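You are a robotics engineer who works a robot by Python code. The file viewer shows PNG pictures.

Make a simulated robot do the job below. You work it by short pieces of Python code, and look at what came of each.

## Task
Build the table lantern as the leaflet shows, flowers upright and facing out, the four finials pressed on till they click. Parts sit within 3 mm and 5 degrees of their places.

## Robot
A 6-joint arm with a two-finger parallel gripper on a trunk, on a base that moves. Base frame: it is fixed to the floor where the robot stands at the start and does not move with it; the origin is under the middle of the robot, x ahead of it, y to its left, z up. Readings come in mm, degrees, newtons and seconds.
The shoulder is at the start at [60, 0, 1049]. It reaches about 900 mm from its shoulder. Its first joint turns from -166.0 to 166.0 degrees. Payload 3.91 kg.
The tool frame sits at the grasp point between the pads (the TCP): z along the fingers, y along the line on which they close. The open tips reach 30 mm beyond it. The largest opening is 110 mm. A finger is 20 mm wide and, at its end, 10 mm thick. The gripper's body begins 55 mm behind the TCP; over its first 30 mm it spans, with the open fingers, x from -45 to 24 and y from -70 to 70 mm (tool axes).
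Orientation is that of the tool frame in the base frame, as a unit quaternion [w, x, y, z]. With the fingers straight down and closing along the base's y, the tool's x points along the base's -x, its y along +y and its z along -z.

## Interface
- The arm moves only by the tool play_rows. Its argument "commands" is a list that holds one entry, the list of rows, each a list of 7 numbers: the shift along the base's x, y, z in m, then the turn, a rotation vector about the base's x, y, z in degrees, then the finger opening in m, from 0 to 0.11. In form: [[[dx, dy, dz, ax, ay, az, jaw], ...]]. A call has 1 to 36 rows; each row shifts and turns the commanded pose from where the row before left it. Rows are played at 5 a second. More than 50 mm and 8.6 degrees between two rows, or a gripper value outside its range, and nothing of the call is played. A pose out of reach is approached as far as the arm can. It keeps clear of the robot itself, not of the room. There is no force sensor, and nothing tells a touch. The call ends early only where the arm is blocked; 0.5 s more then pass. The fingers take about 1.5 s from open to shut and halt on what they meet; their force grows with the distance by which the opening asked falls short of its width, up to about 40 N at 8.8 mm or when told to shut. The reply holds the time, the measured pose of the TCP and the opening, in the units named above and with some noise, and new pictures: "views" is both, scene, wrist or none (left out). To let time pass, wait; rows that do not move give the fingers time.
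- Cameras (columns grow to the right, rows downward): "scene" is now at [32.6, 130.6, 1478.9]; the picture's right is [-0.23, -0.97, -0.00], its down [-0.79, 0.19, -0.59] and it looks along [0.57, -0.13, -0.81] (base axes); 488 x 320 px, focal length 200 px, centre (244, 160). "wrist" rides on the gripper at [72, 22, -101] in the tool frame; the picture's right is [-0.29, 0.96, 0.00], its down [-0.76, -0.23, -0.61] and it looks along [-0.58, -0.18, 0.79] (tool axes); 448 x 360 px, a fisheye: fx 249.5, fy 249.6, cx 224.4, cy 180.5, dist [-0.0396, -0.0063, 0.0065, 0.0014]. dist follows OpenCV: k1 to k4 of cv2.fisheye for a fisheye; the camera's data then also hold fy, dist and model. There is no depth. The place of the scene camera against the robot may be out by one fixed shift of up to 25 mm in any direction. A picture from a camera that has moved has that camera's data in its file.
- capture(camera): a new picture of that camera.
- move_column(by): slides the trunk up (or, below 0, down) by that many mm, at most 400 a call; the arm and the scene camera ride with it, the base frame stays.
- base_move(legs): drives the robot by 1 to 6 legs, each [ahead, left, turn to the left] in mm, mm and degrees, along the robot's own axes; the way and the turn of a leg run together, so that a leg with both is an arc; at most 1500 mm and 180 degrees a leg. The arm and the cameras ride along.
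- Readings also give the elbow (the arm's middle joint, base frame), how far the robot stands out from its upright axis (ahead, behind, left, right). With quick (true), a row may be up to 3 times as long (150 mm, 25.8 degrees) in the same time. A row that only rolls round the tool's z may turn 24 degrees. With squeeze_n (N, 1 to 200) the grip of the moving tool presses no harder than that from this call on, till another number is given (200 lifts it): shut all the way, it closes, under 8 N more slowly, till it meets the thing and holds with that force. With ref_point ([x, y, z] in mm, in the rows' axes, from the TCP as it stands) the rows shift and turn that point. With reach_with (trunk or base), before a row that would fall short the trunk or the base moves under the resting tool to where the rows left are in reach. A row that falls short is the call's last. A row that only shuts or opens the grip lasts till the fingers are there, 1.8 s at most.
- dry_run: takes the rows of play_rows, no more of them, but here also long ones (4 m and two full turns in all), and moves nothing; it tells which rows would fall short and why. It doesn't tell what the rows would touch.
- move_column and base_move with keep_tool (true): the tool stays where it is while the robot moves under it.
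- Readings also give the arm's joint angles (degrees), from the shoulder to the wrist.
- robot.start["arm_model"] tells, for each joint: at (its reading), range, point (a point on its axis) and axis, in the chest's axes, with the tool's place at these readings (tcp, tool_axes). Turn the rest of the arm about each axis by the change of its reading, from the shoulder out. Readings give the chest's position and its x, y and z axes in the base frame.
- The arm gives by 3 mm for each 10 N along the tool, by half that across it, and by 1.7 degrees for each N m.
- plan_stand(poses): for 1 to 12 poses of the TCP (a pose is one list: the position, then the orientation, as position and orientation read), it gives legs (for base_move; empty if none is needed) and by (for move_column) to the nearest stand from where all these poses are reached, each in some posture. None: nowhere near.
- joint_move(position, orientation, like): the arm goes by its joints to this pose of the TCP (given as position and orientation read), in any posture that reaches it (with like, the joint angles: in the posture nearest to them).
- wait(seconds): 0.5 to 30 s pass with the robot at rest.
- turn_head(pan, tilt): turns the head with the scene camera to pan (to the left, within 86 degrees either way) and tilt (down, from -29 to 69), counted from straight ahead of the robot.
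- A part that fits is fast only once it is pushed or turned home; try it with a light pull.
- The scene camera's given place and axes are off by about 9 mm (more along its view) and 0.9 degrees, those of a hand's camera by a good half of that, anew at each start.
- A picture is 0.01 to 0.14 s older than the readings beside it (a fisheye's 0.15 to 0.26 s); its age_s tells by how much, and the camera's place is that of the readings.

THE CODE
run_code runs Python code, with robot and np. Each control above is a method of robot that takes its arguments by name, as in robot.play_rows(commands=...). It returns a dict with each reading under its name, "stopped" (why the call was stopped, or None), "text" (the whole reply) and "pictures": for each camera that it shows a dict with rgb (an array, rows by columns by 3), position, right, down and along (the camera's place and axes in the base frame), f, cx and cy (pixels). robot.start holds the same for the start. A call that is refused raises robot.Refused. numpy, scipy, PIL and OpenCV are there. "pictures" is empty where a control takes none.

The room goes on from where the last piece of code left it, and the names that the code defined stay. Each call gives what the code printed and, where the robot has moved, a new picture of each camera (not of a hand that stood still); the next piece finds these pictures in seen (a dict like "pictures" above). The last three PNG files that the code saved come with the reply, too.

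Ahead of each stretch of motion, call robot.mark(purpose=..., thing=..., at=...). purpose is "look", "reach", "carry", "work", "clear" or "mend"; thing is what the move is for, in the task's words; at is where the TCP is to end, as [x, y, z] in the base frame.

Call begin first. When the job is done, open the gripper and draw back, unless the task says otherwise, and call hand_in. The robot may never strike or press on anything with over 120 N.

Request:
begin()

```text
The code runs in /workdir/runs/start0.
clock: 0.0
position: [238.7, -365.4, 1089.6]
orientation: [0.0, 0.0, 1.0, 0.0]
finger_gap: 109.9
joint angles: [63.9, 18.5, 0.0, 85.2, 0.0, 76.3, -63.9]
elbow: [96.8, -76.6, 1402.4]
trunk travel left (down, up): [-489.0, 101.0]
robot x, y, heading: [2.8, 1.0, 0.0]
stands out: [296.0, 296.0, 296.0, 435.0]
chest position: [-0.9, -0.8, 1049.0]
chest axes: [[1.0, 0.0, -0.0001], [0.0, 1.0, 0.0003], [0.0001, -0.0003, 1.0]]
head pan, tilt: [-13.3, 54.2]
at 0 s; pictures: scene, wrist
```

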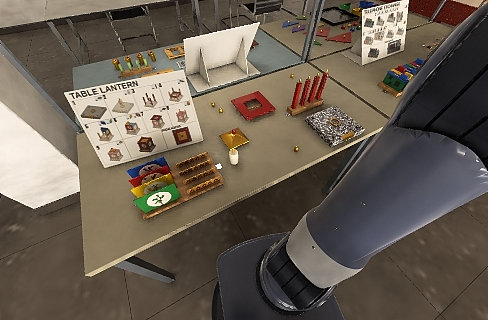

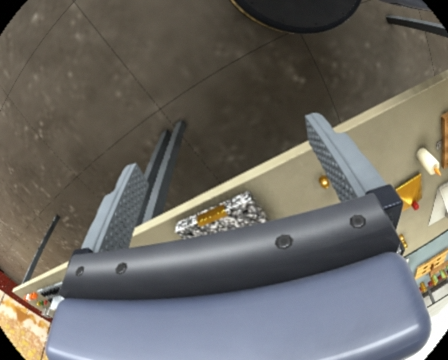

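```python
from PIL import Image
import cv2, json
s=robot.start
print(s.keys())
for k,v in s.items():
    if k not in('pictures',): print(k,v)
for c,p in s['pictures'].items():
    print(c,{k:v for k,v in p.items() if k!='rgb'})
im=s['pictures']['scene']['rgb']
Image.fromarray(im).resize((1464,960),Image.LANCZOS).save('a.png')
Image.fromarray(im[60:180,55:215]).resize((1280,960),Image.BICUBIC).save('b.png')
```

```text
dict_keys(['stopped', 'text', 'clock', 'position', 'orientation', 'finger_gap', 'joint angles', 'elbow', 'trunk travel left (down, up)', 'robot x, y, heading', 'stands out', 'chest position', 'chest axes', 'head pan, tilt', 'pictures', 'arm_model'])
stopped None
text clock: 0.0
position: [238.7, -365.4, 1089.6]
orientation: [0.0, 0.0, 1.0, 0.0]
finger_gap: 109.9
joint angles: [63.9, 18.5, 0.0, 85.2, 0.0, 76.3, -63.9]
elbow: [96.8, -76.6, 1402.4]
trunk travel left (down, up): [-489.0, 101.0]
robot x, y, heading: [2.8, 1.0, 0.0]
stands out: [296.0, 296.0, 296.0, 435.0]
chest position: [-0.9, -0.8, 1049.0]
chest axes: [[1.0, 0.0, -0.0001], [0.0, 1.0, 0.0003], [0.0001, -0.0003, 1.0]]
head pan, tilt: [-13.3, 54.2]
clock 0.0
position [238.7, -365.4, 1089.6]
orientation [0.0, 0.0, 1.0, 0.0]
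finger_gap 109.9
joint angles [63.9, 18.5, 0.0, 85.2, 0.0, 76.3, -63.9]
elbow [96.8, -76.6, 1402.4]
trunk travel left (down, up) [-489.0, 101.0]
robot x, y, heading [2.8, 1.0, 0.0]
stands out [296.0, 296.0, 296.0, 435.0]
chest position [-0.9, -0.8, 1049.0]
chest axes [[1.0, 0.0, -0.0001], [0.0, 1.0, 0.0003], [0.0001, -0.0003, 1.0]]
head pan, tilt [-13.3, 54.2]
arm_model {'at': [63.92, 18.52, 0.0, 85.17, 0.0, 76.3, -63.92], 'range': [[-164.0, 164.0], [-84.0, 118.0], [0.0, 0.0], [2.0, 152.0], [-164.0, 164.0], [-115.0, 115.0], [-172.0, 172.0]], 'point': [[59.9, 0.2, -165.5], [59.9, 0.3, 0.2], [75.2, -30.8, 103.7], [98.2, -77.9, 354.9], [141.0, -165.4, 300.3], [238.6, -364.8, 246.3], [238.6, -364.8, 176.3]], 'axis': [[0.0001, -0.0003, -1.0], [0.8982, 0.4396, -0.0001], [0.0, 0.0, 0.0], [0.8982, 0.4396, -0.0001], [0.4271, -0.8727, -0.2365], [0.8982, 0.4396, -0.0001], [0.0, -0.0003, -1.0]], 'slides': [False, False, False, False, False, False, False], 'tcp': [238.6, -364.8, 41.3], 'tool_axes': [[-1.0, 0.0, 0.0], [0.0, 1.0, -0.0003], [0.0, -0.0003, -1.0]]}
scene {'position': array([  32.6,  130.6, 1478.9]), 'right': array([-2.298e-01, -9.732e-01, -3.000e-04]), 'down': array([-0.7892,  0.1865, -0.5851]), 'along': array([ 0.5695, -0.1343, -0.811 ]), 'f': 199.5, 'cx': 244.0, 'cy': 160.0, 'age_s': 0.022}
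wrist {'position': array([ 166.3, -344.2, 1190.2]), 'right': array([2.902e-01, 9.570e-01, 6.000e-04]), 'down': array([ 0.7592, -0.2306,  0.6086]), 'along': array([ 0.5825, -0.1761, -0.7935]), 'f': 249.5, 'cx': 224.4, 'cy': 180.5, 'fy': 249.6, 'dist': array([-0.0396, -0.0063,  0.0065,  0.0014]), 'model': 'fisheye', 'age_s': 0.17}
at 0 s; pictures: a.png, b.png
```

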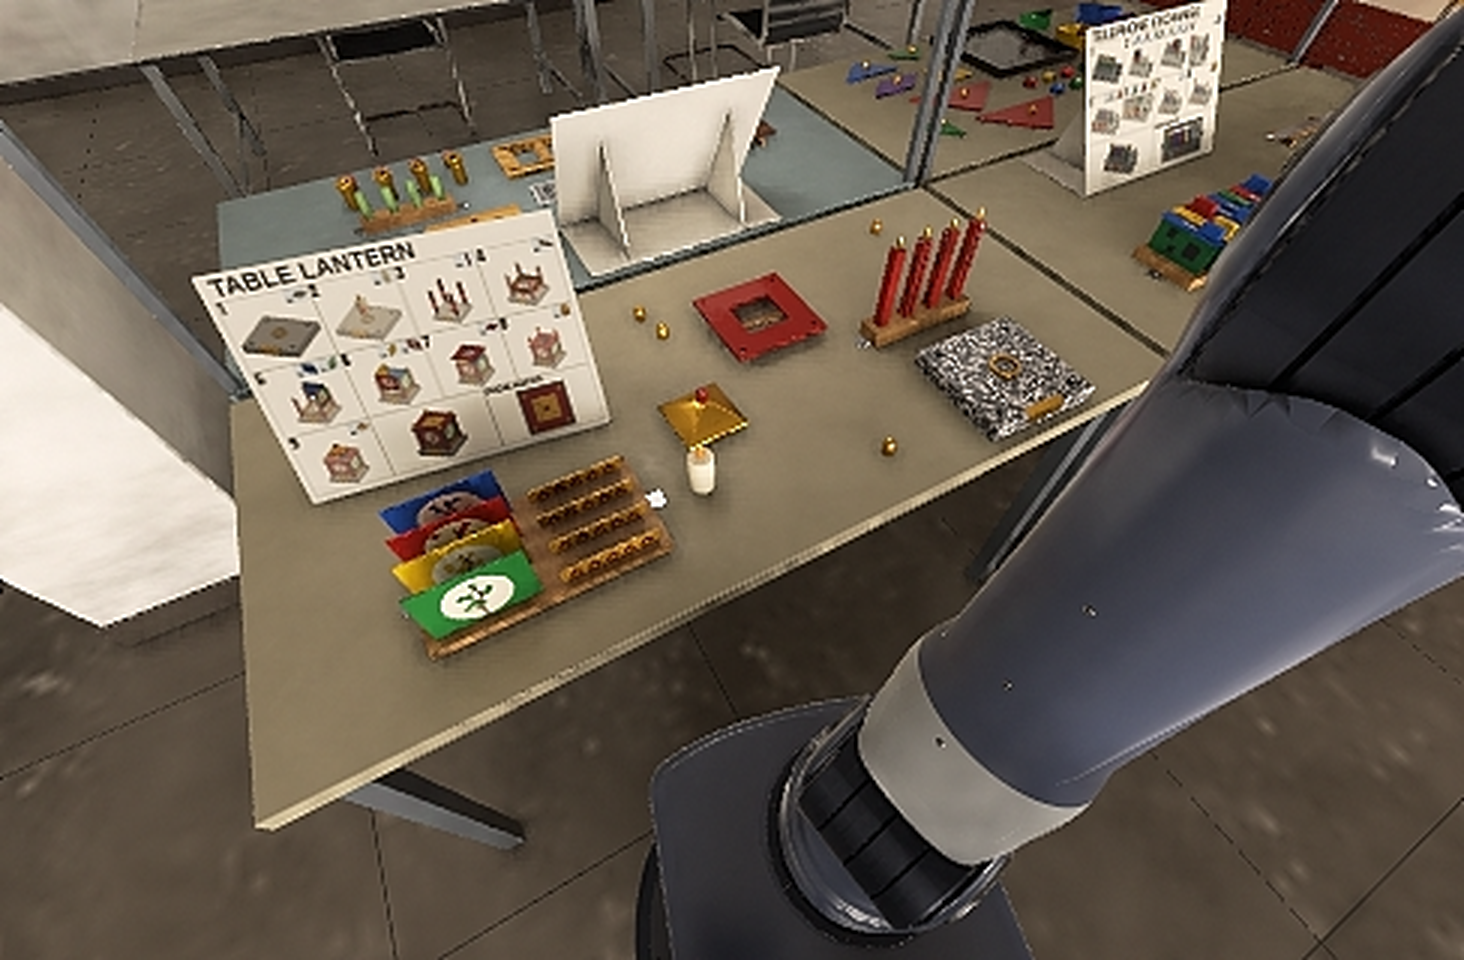

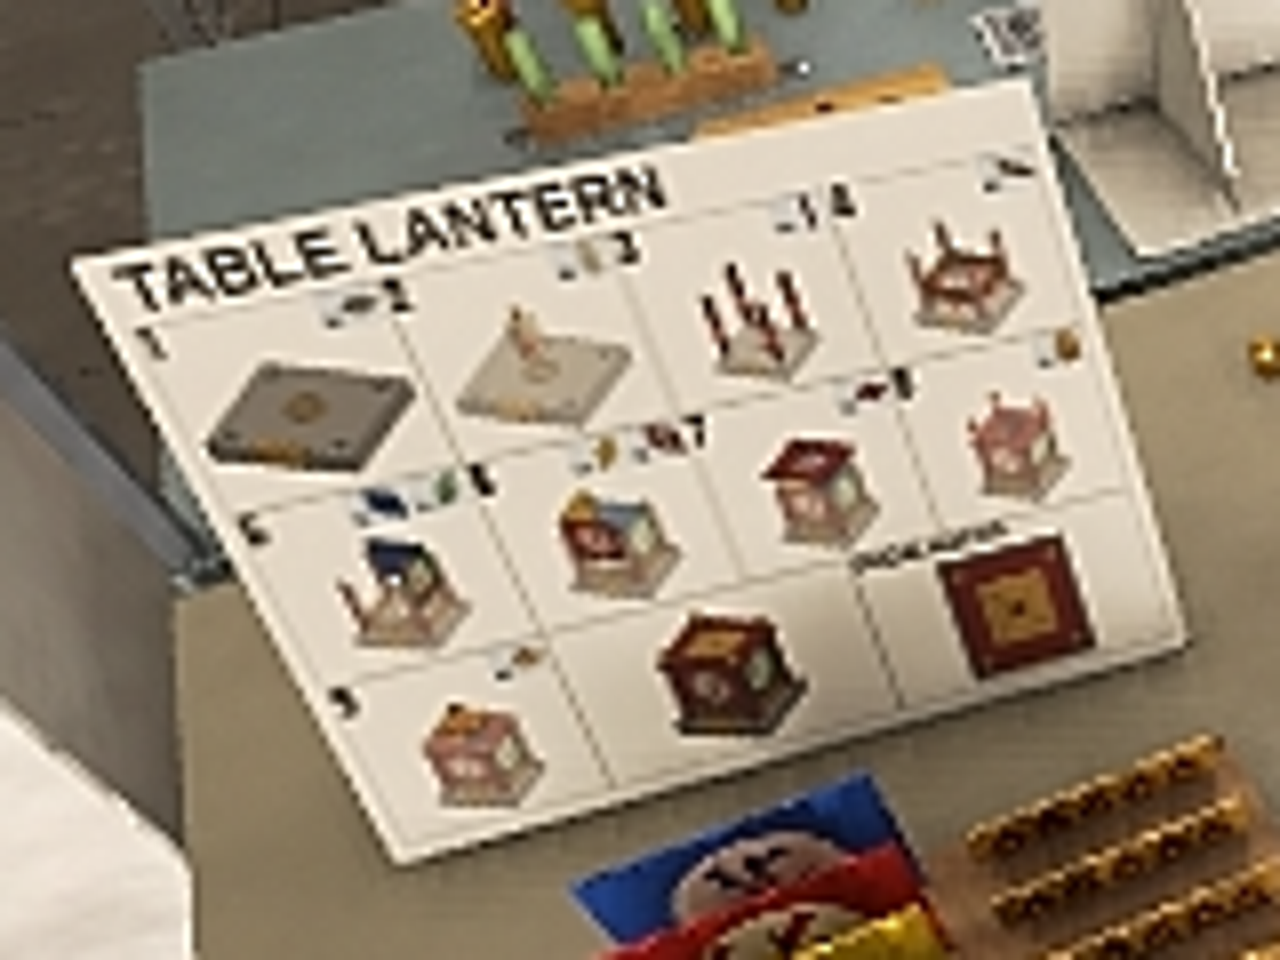

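```python
from scipy.spatial.transform import Rotation as Rot
np.set_printoptions(precision=2,suppress=True,linewidth=160)
def camR(p): return np.array([p['right'],p['down'],p['along']]).T
def ray(p,uv):
    uv=np.atleast_2d(np.array(uv,float))
    if p.get('model')=='fisheye':
        x=(uv[:,0]-p['cx'])/p['f']; y=(uv[:,1]-p['cy'])/p['fy']
        td=np.hypot(x,y); th=td.copy(); k=p['dist']
        for i in range(10):
            t2=th*th
            f=th*(1+k[0]*t2+k[1]*t2**2+k[2]*t2**3+k[3]*t2**4)-td
            df=1+3*k[0]*t2+5*k[1]*t2**2+7*k[2]*t2**3+9*k[3]*t2**4
            th-=f/df
        sc=np.sin(th)/np.maximum(td,1e-9)
        d=np.stack([x*sc,y*sc,np.cos(th)],1)
    else:
        d=np.stack([(uv[:,0]-p['cx'])/p['f'],(uv[:,1]-p['cy'])/p['f'],np.ones(len(uv))],1)
        d/=np.linalg.norm(d,axis=1)[:,None]
    return d@camR(p).T
def proj(p,X):
    X=np.array(X,float); sh=X.shape[:-1]
    c=(X.reshape(-1,3)-p['position'])@camR(p)
    if p.get('model')=='fisheye':
        r=np.hypot(c[:,0],c[:,1]); th=np.arctan2(r,c[:,2]); k=p['dist']; t2=th*th
        td=th*(1+k[0]*t2+k[1]*t2**2+k[2]*t2**3+k[3]*t2**4)
        s=td/np.maximum(r,1e-9)
        o=np.stack([p['cx']+p['f']*c[:,0]*s,p['cy']+p['fy']*c[:,1]*s],1)
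    else:
        o=np.stack([p['cx']+p['f']*c[:,0]/c[:,2],p['cy']+p['f']*c[:,1]/c[:,2]],1)
    return o.reshape(sh+(2,))
def onz(p,uv,z):
    d=ray(p,uv); t=(z-p['position'][2])/d[:,2]
    return np.squeeze(p['position']+d*t[:,None])
def tri(obs):
    A=np.zeros((3,3));b=np.zeros(3)
    for p,uv in obs:
        d=ray(p,uv)[0];M=np.eye(3)-np.outer(d,d);A+=M;b+=M@p['position']
    X=np.linalg.solve(A,b)
    return X,[np.round(proj(p,X)-uv,1) for p,uv in obs]
def avg(cam,n=6):
    ps=[robot.capture(camera=cam)['pictures'][cam] for i in range(n)]
    p=dict(ps[-1]); p['rgb']=np.mean([q['rgb'].astype(float) for q in ps],0).round().astype(np.uint8)
    for k in('position','right','down','along'): p[k]=np.mean([q[k] for q in ps],0)
    return p
def crop(p,x0,y0,x1,y1,s=6,name='a.png',grid=10,pts=None,gain=1.0):
    im=p['rgb'] if isinstance(p,dict) else p
    c=cv2.resize(im[y0:y1,x0:x1],None,fx=s,fy=s,interpolation=cv2.INTER_CUBIC)
    if gain!=1: c=(255*(c/255.)**(1/gain)).astype(np.uint8)
    c=np.ascontiguousarray(c)
    if grid:
        for x in range(-(-x0//grid)*grid,x1,grid):
            X=int((x-x0+.5)*s); cv2.line(c,(X,0),(X,8),(0,255,255),1); cv2.putText(c,str(x),(X-12,20),0,.35,(0,255,255),1)
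        for y in range(-(-y0//grid)*grid,y1,grid):
            Y=int((y-y0+.5)*s); cv2.line(c,(0,Y),(8,Y),(0,255,255),1); cv2.putText(c,str(y),(10,Y+4),0,.35,(0,255,255),1)
    if pts is not None:
        for u,v in np.reshape(pts,(-1,2)):
            if np.isfinite(u) and abs(u)<5000 and abs(v)<5000: cv2.circle(c,(int((u-x0+.5)*s),int((v-y0+.5)*s)),2,(0,255,0),-1)
    if name: Image.fromarray(c).save(name)
    return c
S0=avg('scene',8); W0=avg('wrist',6)
print(tri([(S0,(296,148.5)),(W0,(324,182))]))
print(tri([(S0,(233.5,158)),(W0,(428,160))]))
crop(S0,200,60,380,180,8,'a.png'); crop(S0,110,130,250,230,10,'b.png'); crop(W0,160,100,448,300,5,'c.png')
```

```text
(array([ 530.53, -226.43,  783.76]), [array([-0. , -0.3]), array([-0.1, -0.6])])
(array([524.43,  59.77, 811.33]), [array([-0. , -0.6]), array([-0.1, -1. ])])
at 0 s; pictures: a.png, b.png, c.png
```

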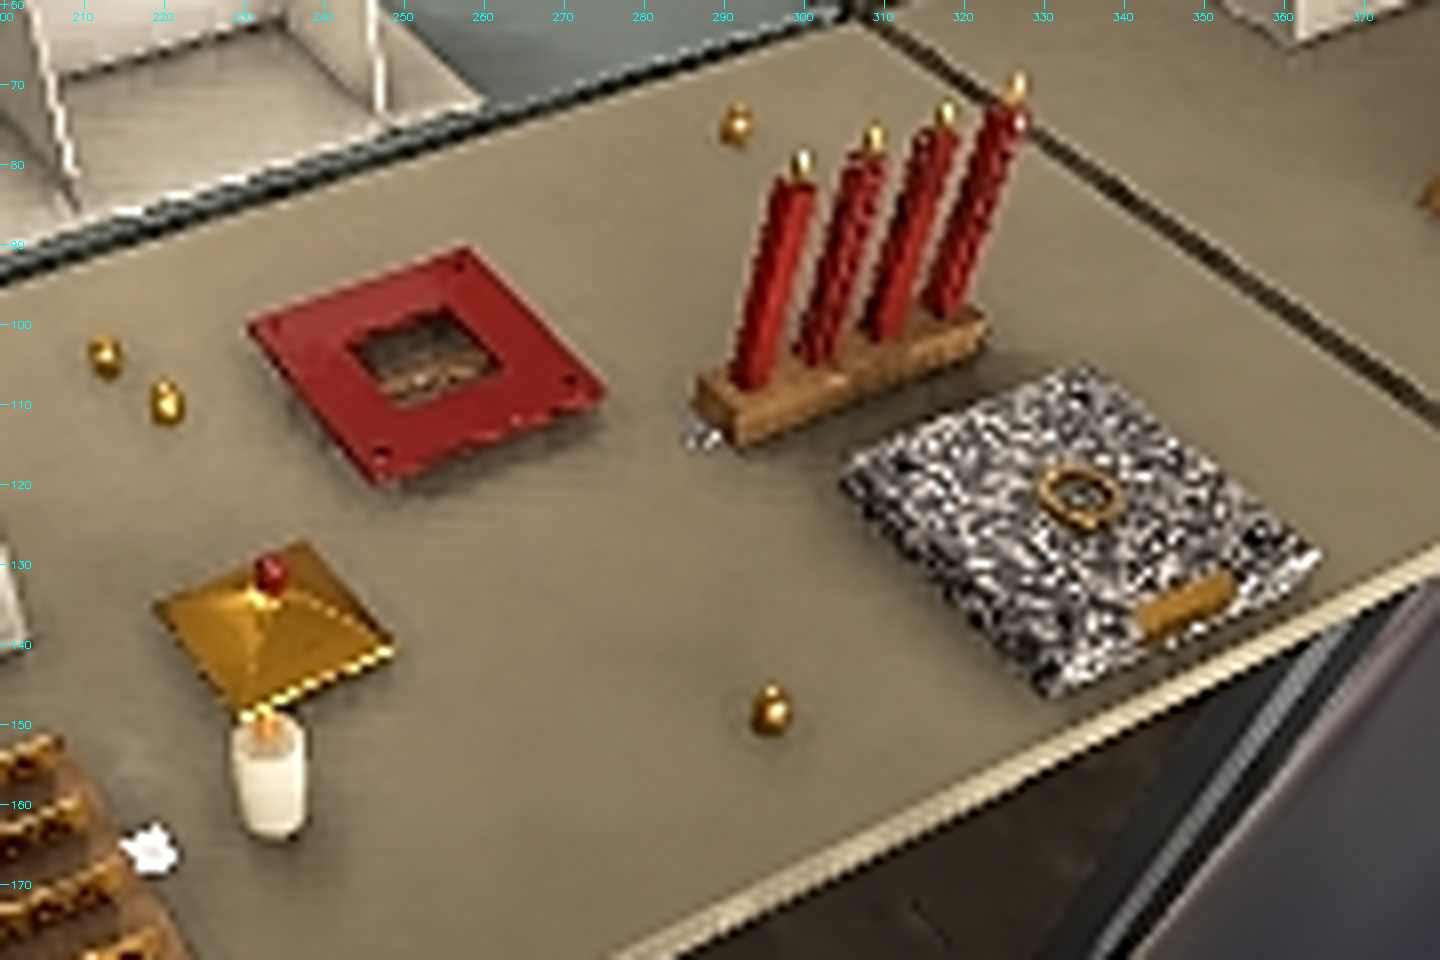

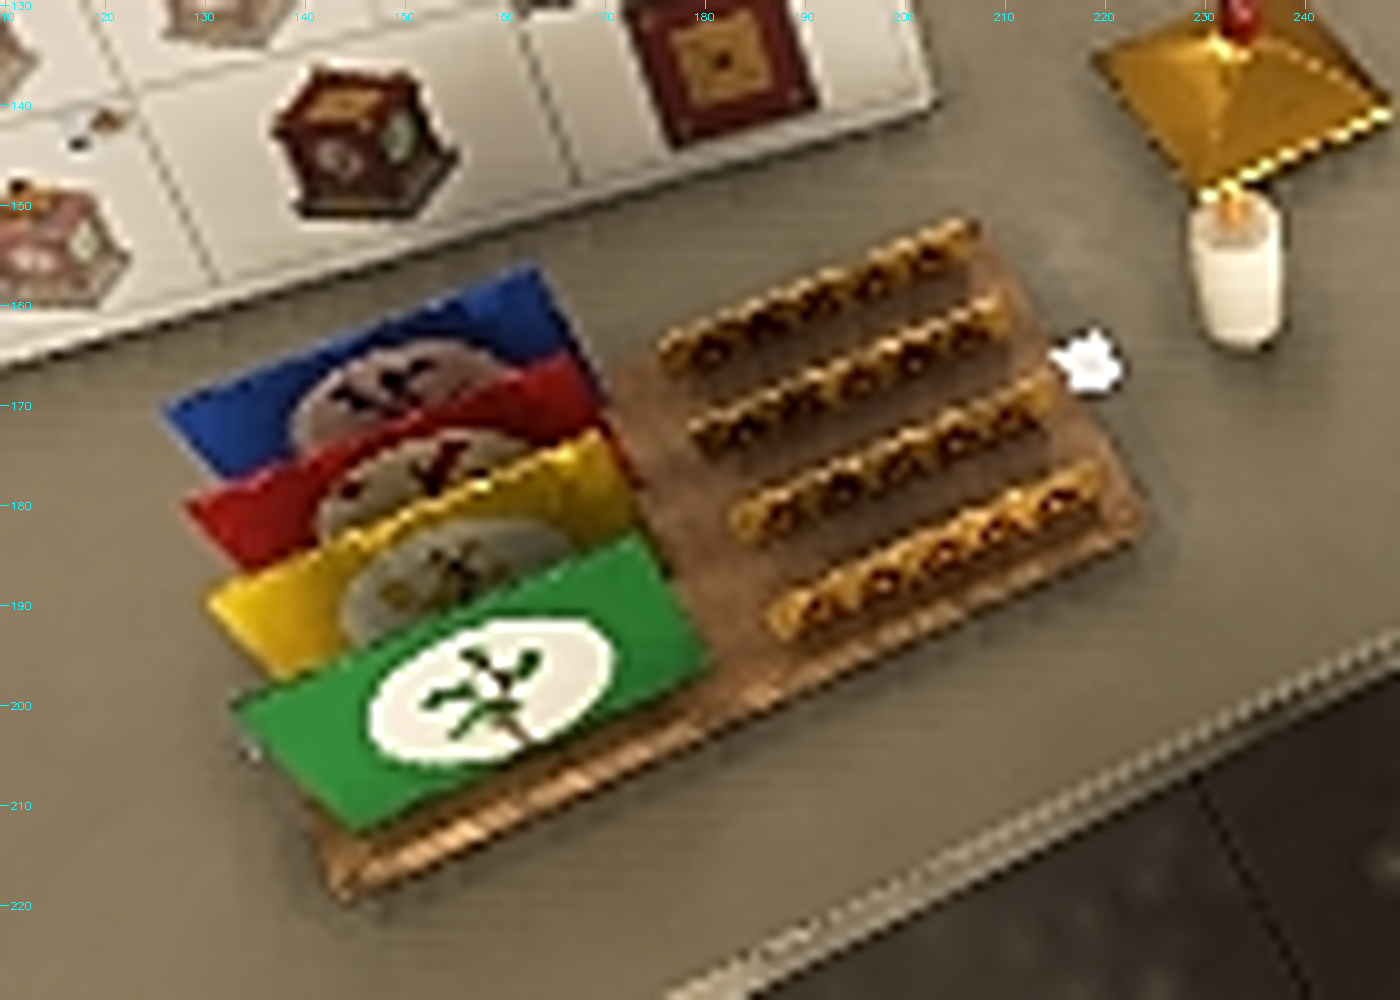

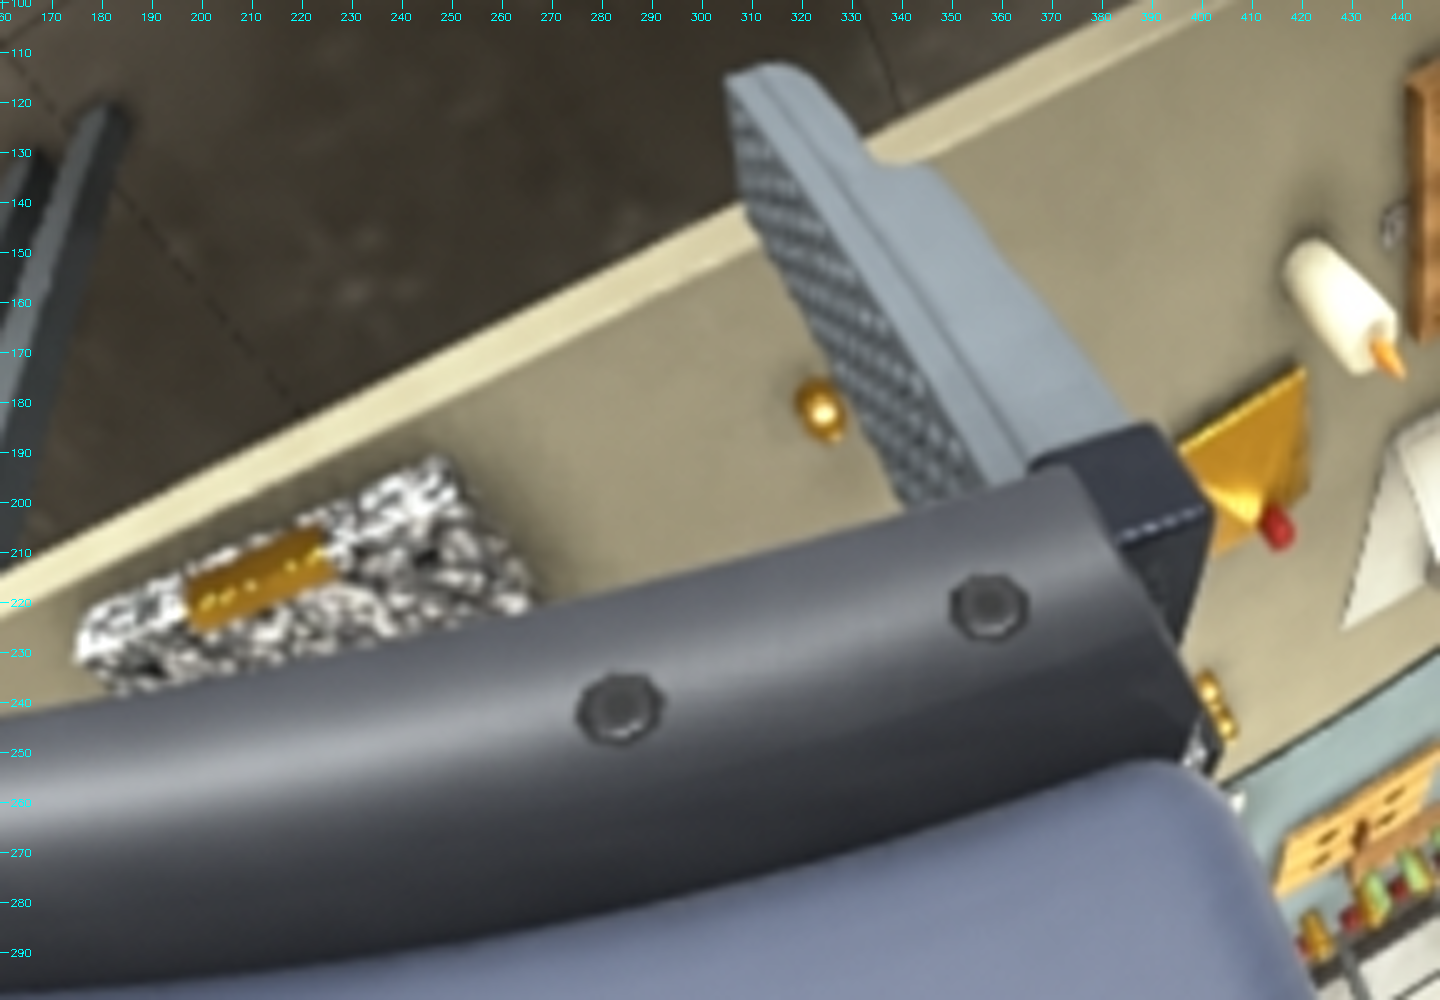

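```python
ZT=773
def topview(p,x0,x1,y0,y1,z,s=2,name='a.png',grid=50,gain=1.0,pts=None):
    # image: up=+x, left=+y
    xs=np.arange(x1,x0,-1/s); ys=np.arange(y1,y0,-1/s)
    X,Y=np.meshgrid(xs,ys,indexing='ij')
    uv=proj(p,np.stack([X,Y,np.full_like(X,z)],-1)).astype(np.float32)
    c=cv2.remap(p['rgb'],uv[...,0],uv[...,1],cv2.INTER_CUBIC)
    if gain!=1: c=(255*(c/255.)**(1/gain)).astype(np.uint8)
    if grid:
        for x in range(int(-(-x0//grid)*grid),int(x1),grid):
            r=int((x1-x)*s); cv2.line(c,(0,r),(10,r),(0,255,255),1); cv2.putText(c,str(x),(12,r+4),0,.4,(0,255,255),1)
        for y in range(int(-(-y0//grid)*grid),int(y1),grid):
            q=int((y1-y)*s); cv2.line(c,(q,0),(q,10),(0,255,255),1); cv2.putText(c,str(y),(q-12,22),0,.4,(0,255,255),1)
    if pts is not None:
        for q in np.reshape(pts,(-1,np.shape(pts)[-1])):
            cv2.circle(c,(int(round((y1-q[1])*s)),int(round((x1-q[0])*s))),2,(0,255,0),-1)
    if name: Image.fromarray(c).save(name)
    return c
topview(S0,350,1050,-750,600,ZT,1.1)
for n,uv,z in [('base',(305,119),790),('base',(334.5,105),790),('base',(364.5,128.5),790),('base',(330.5,145),790),('roof',(230.5,100),795),('roof',(258,90.5),795),('roof',(275.5,108.5),795),('roof',(246.5,120),795),
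 ('leafBL',(104.5,167.5),ZT),('leafBR',(203,140),ZT),('fin',(296,148.5),783),('fin',(220.5,110),783),('fin',(212.7,104),783),('fin',(291.7,75),783),('candle',(234,162),ZT),
 ('rack',(144,218),785),('rack',(223.5,181),785),('tablecorner',(86,274),ZT),('te',(380,127),ZT)]:
    print(n,onz(S0,uv,z))
```

```text
base [ 692.16 -338.27  790.  ]
base [ 756.48 -534.3   790.  ]
base [ 564.81 -589.71  790.  ]
base [ 507.83 -381.53  790.  ]
roof [918.32  -3.52 795.  ]
roof [ 965.55 -170.77  795.  ]
roof [ 796.22 -217.67  795.  ]
roof [747.23 -50.69 795.  ]
leafBL [626.38 599.53 773.  ]
leafBR [685.54 174.71 773.  ]
fin [ 529.53 -226.34  783.  ]
fin [864.72  61.04 783.  ]
fin [922.59  94.05 783.  ]
fin [1086.53 -422.44  783.  ]
candle [527.86  58.31 773.  ]
rack [354.63 419.02 785.  ]
rack [438.21 118.94 785.  ]
tablecorner [217.86 588.64 773.  ]
te [ 569.51 -688.1   773.  ]
at 0 s; pictures: a.png
```

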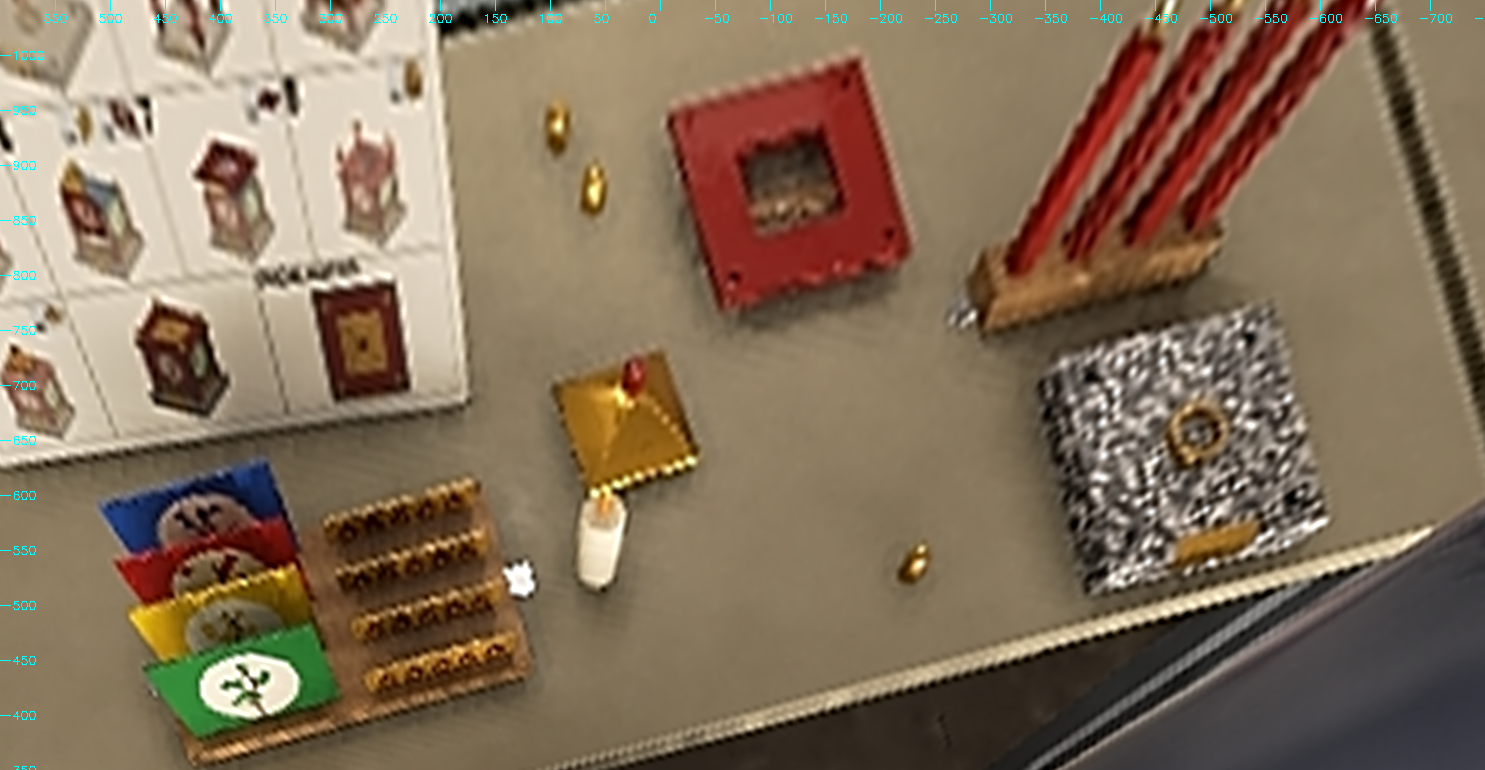

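```python
pts=[proj(S0,[60,0,z]) for z in range(500,1100,50)]
print(np.array(pts))
ring=[proj(S0,[296*np.cos(a),296*np.sin(a),300]) for a in np.linspace(0,6.28,60)]
crop(S0,190,190,400,320,6,'a.png',pts=np.array(pts+ring),gain=1.8)
crop(W0,0,0,448,360,3,'b.png',grid=20,gain=1.8,pts=proj(W0,np.array([[296*np.cos(a),296*np.sin(a),300] for a in np.linspace(0,6.28,60)])))
for z in (650,700,750,800): print(z,onz(S0,[(218,257),(240,243),(285,233),(217,275)],z).round())
```

```text
[[273.21 287.07]
 [274.71 286.2 ]
 [276.38 285.24]
 [278.24 284.16]
 [280.32 282.96]
 [282.67 281.59]
 [285.36 280.04]
 [288.44 278.26]
 [292.02 276.19]
 [296.22 273.75]
 [301.24 270.85]
 [307.33 267.33]]
650 [[196. 194. 650.]
 [226. 101. 650.]
 [221. -85. 650.]
 [138. 206. 650.]]
700 [[186. 190. 700.]
 [214. 103. 700.]
 [210. -72. 700.]
 [131. 202. 700.]]
750 [[176. 186. 750.]
 [202. 105. 750.]
 [199. -59. 750.]
 [125. 197. 750.]]
800 [[166. 182. 800.]
 [191. 107. 800.]
 [187. -46. 800.]
 [119. 193. 800.]]
at 0 s; pictures: a.png, b.png
```

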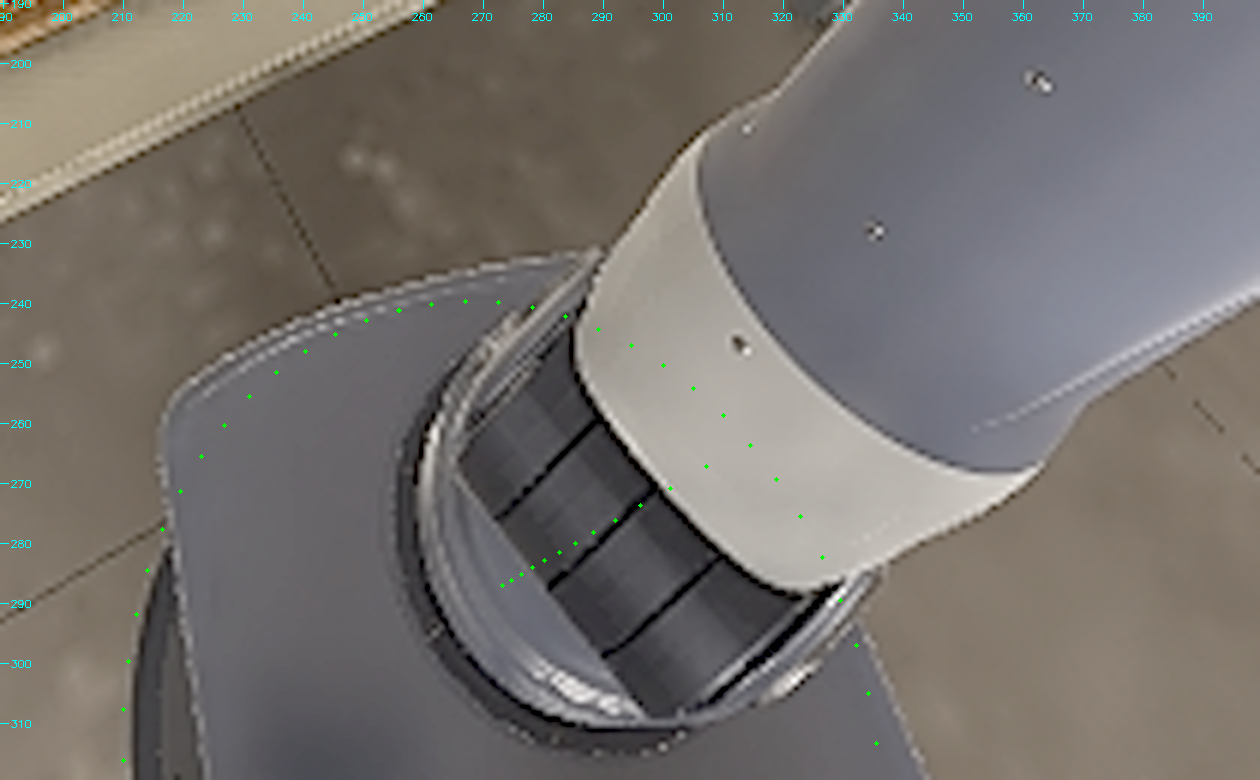

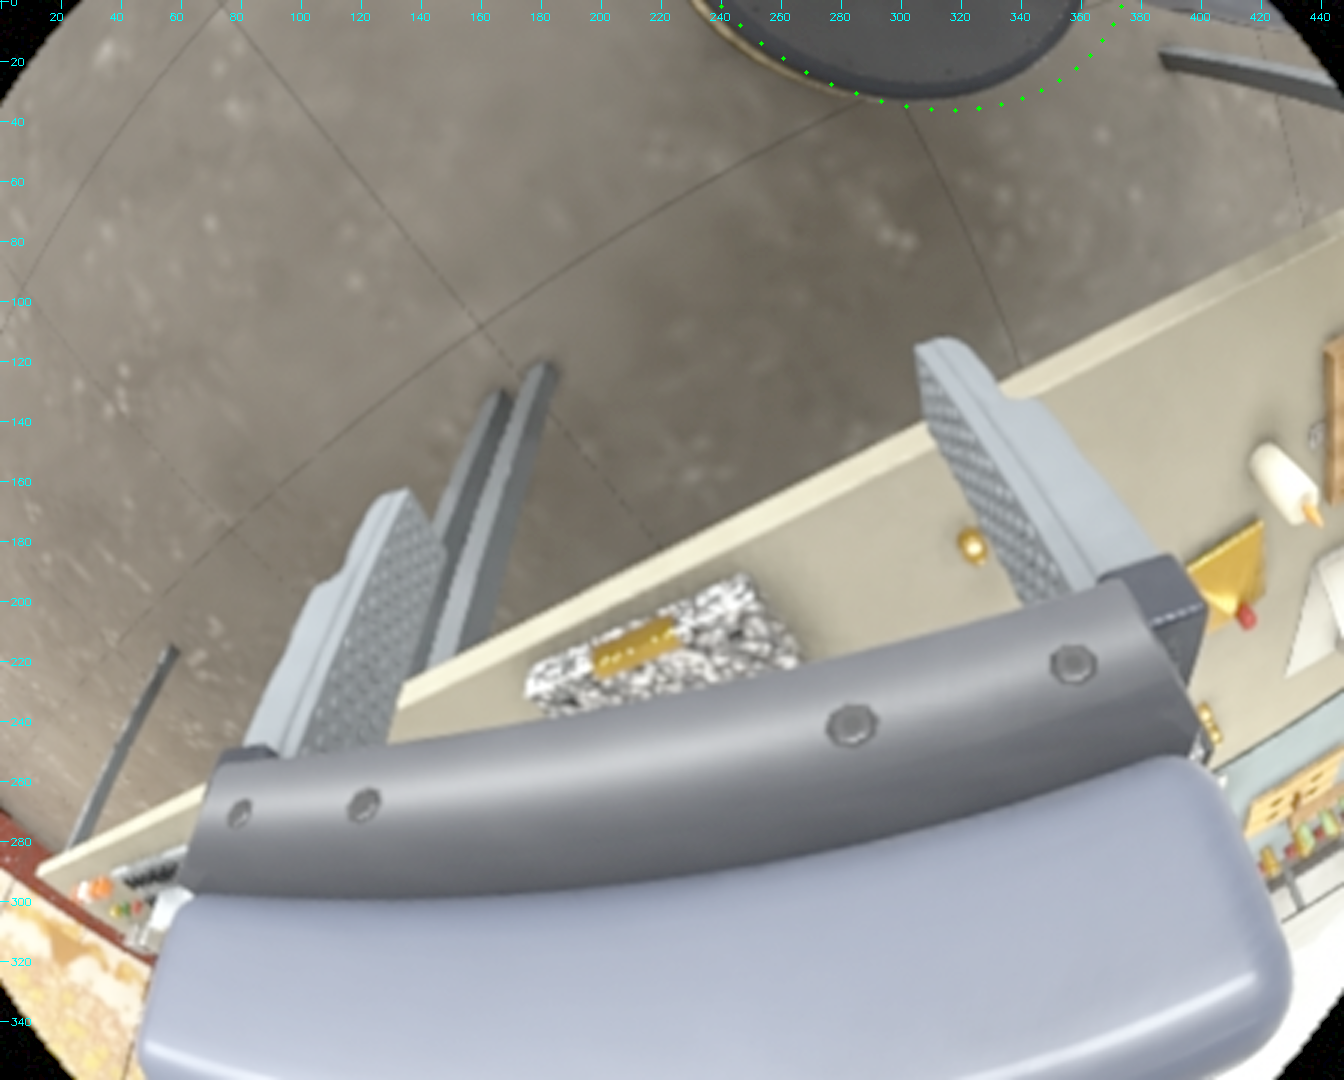

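```python
from scipy.optimize import least_squares
BL=onz(S0,(104.3,167.5),ZT+2);BR=onz(S0,(203.3,140),ZT+2)
e=(BR-BL)/np.linalg.norm(BR-BL); n=np.cross([0,0,1],e)
def f(x):
    up=n*x[0]+np.array([0,0,x[1]])
    return np.r_[proj(S0,BL+up)-(63.7,92.3),proj(S0,BR+up)-(183.5,69.7)]
r=least_squares(f,[100,250]);print(BL,BR,e,n,r.x,r.fun)
up=n*r.x[0]+np.array([0,0,r.x[1]])
LC=(BL+BR)/2+up/2; LN=np.cross(e,up);LN/=np.linalg.norm(LN);print(LC,LN,np.linalg.norm(up),np.linalg.norm(BR-BL))
def leaf(p,s=3,name='a.png',x0=0,x1=1,y0=0,y1=1):
    W=np.linalg.norm(BR-BL);H=np.linalg.norm(up)
    a=np.arange(x0*W,x1*W,1/s)/W;b=np.arange(y0*H,y1*H,1/s)/H
    A,B=np.meshgrid(a,b)
    X=BL+up+A[...,None]*(BR-BL)-B[...,None]*up
    uv=proj(p,X).astype(np.float32)
    c=cv2.remap(p['rgb'],uv[...,0],uv[...,1],cv2.INTER_LANCZOS4)
    Image.fromarray(c).save(name)
leaf(S0)
def q2R(q): return Rot.from_quat([q[1],q[2],q[3],q[0]]).as_matrix()
def R2q(R): q=Rot.from_matrix(R).as_quat(); return [float(q[3]),float(q[0]),float(q[1]),float(q[2])]
def Rz(a): return Rot.from_euler('z',a,degrees=True).as_matrix()
def Ry(a): return Rot.from_euler('y',a,degrees=True).as_matrix()
def Rx(a): return Rot.from_euler('x',a,degrees=True).as_matrix()
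RD=np.diag([-1.,1,-1])
def down(yaw,tilt=0): return Rz(yaw)@Ry(-tilt)@RD   # tilt>0: fingers point toward heading yaw
P=[[508,376,890,105],[690,-370,900,15],[730,-520,900,15],[830,-480,900,15],[570,-560,900,15],[857,-110,800,15],[865,61,800,15]]
print(robot.plan_stand(poses=[p[:3]+R2q(down(p[3])) for p in P])['text'])
```

```text
[624.9  599.03 775.  ] [683.37 173.22 775.  ] [ 0.14 -0.99  0.  ] [ 0.99  0.14 -0.  ] [158.09 263.31] [ 0.04  0.49 -0.65 -0.37]
[732.44 396.87 906.66] [-0.85 -0.12  0.51] 307.12697927663595 429.8045056727618
legs: [[375.0, -150.0, 0.0]]
by: 100.0
at 0 s; pictures: scene, wrist, a.png
```

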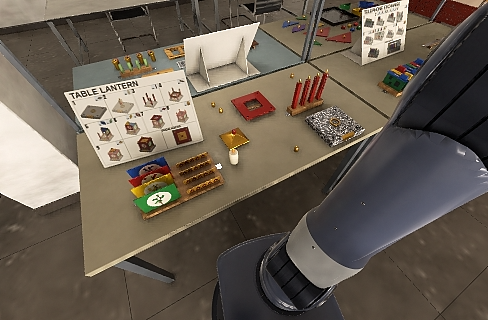

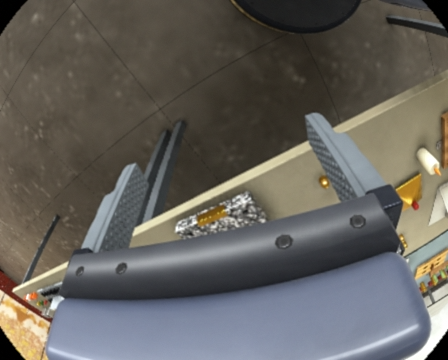

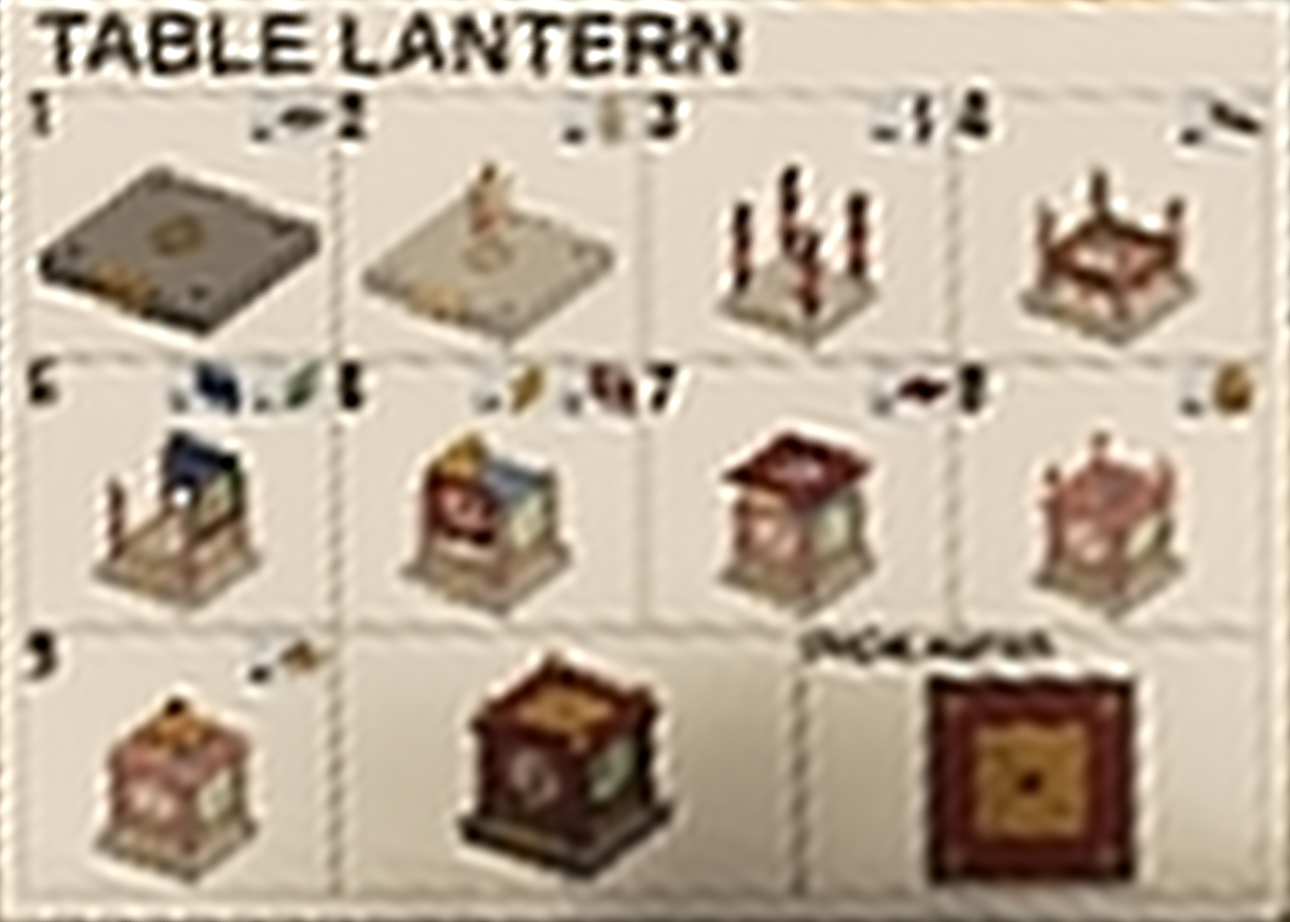

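```python
import time
PH=15.4
def tv(v,u): return (Rz(PH)@np.array([v,u,0.]))[:2]
tgt=tv(168,-275); th=np.radians(PH)
way=(Rz(-PH/2)@np.r_[tgt,0])[:2]/(np.sin(th/2)/(th/2))
print(tgt,way)
tcp_end=Rz(PH)@np.array([238.7,-365.4,1089.6])+np.r_[tgt,0]
robot.mark(purpose='reach',thing='lantern parts on the table',at=tcp_end.round().tolist())
r=robot.base_move(legs=[[float(way[0]),float(way[1]),PH]])
print(r['text'])
```

```text
[ 235.   -220.51] [ 203.94 -250.76]
clock: 6.5
position: [551.9, -503.3, 1089.8]
orientation: [0.001, -0.132, 0.991, 0.0]
finger_gap: 109.9
joint angles: [63.9, 18.5, 0.0, 85.2, 0.0, 76.3, -63.9]
elbow: [340.1, -259.6, 1403.7]
trunk travel left (down, up): [-489.0, 101.0]
robot x, y, heading: [224.1, -211.5, 15.4]
stands out: [296.0, 296.0, 296.0, 435.0]
chest position: [225.5, -212.9, 1049.2]
chest axes: [[0.9652, 0.2614, -0.0001], [-0.2614, 0.9652, 0.0003], [0.0001, -0.0003, 1.0]]
head pan, tilt: [-13.3, 54.2]
stopped in leg 1: the robot was blocked (the scanner: something stands in the base's way); the commanded pose is now the measured one
at 6 s; pictures: scene, wrist
```

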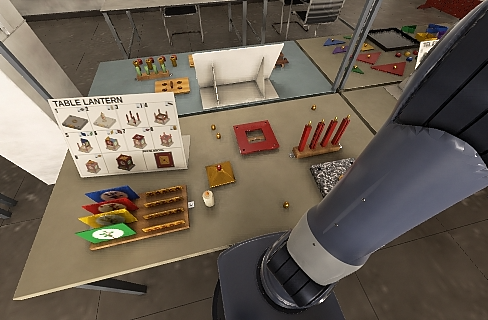

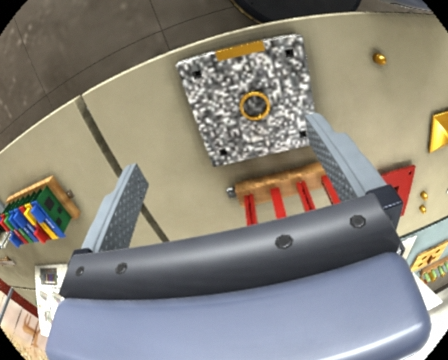

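```python
for z in (700,750,800,850,880):
    print(z,onz(S0,[(218,257),(228,249),(240,243),(262,236),(285,232),(217,275),(224,318),(333,293),(344,319)],z)[:,:2].round().tolist())
    print('   ',onz(W0,[(237,2),(250,13),(270,25),(300,32),(330,28),(348,16),(358,2)],z)[:,:2].round().tolist())
S1=avg('scene',8);W1=avg('wrist',8)
crop(W1,150,0,448,230,5,'a.png',gain=1.2)
crop(S1,180,90,370,300,5,'b.png',gain=1.3)
r=robot.capture(camera='wrist');print(r.keys(),r['text'])
```

```text
700 [[186.0, 190.0], [204.0, 150.0], [214.0, 103.0], [220.0, 17.0], [214.0, -73.0], [131.0, 202.0], [13.0, 198.0], [-6.0, -157.0], [-74.0, -158.0]]
    [[137.0, -311.0], [165.0, -294.0], [197.0, -263.0], [223.0, -208.0], [222.0, -142.0], [199.0, -94.0], [169.0, -62.0]]
750 [[176.0, 186.0], [193.0, 149.0], [202.0, 105.0], [208.0, 24.0], [202.0, -60.0], [125.0, 197.0], [14.0, 194.0], [-3.0, -139.0], [-67.0, -140.0]]
    [[140.0, -314.0], [165.0, -299.0], [194.0, -272.0], [217.0, -222.0], [217.0, -163.0], [196.0, -120.0], [169.0, -91.0]]
800 [[166.0, 182.0], [182.0, 148.0], [191.0, 107.0], [196.0, 31.0], [190.0, -47.0], [119.0, 193.0], [15.0, 190.0], [-1.0, -120.0], [-60.0, -121.0]]
    [[143.0, -317.0], [165.0, -304.0], [191.0, -280.0], [211.0, -236.0], [211.0, -183.0], [193.0, -145.0], [168.0, -119.0]]
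850 [[156.0, 178.0], [171.0, 146.0], [179.0, 108.0], [184.0, 39.0], [179.0, -34.0], [112.0, 188.0], [17.0, 185.0], [2.0, -102.0], [-53.0, -102.0]]
    [[146.0, -321.0], [165.0, -309.0], [188.0, -288.0], [205.0, -250.0], [205.0, -204.0], [189.0, -171.0], [168.0, -148.0]]
880 [[151.0, 176.0], [164.0, 146.0], [172.0, 109.0], [176.0, 43.0], [172.0, -26.0], [109.0, 185.0], [17.0, 183.0], [3.0, -91.0], [-49.0, -91.0]]
    [[148.0, -323.0], [165.0, -312.0], [186.0, -293.0], [202.0, -258.0], [202.0, -216.0], [187.0, -186.0], [168.0, -165.0]]
dict_keys(['stopped', 'text', 'taken', 'pictures']) taken
at 6 s; pictures: a.png, b.png
```

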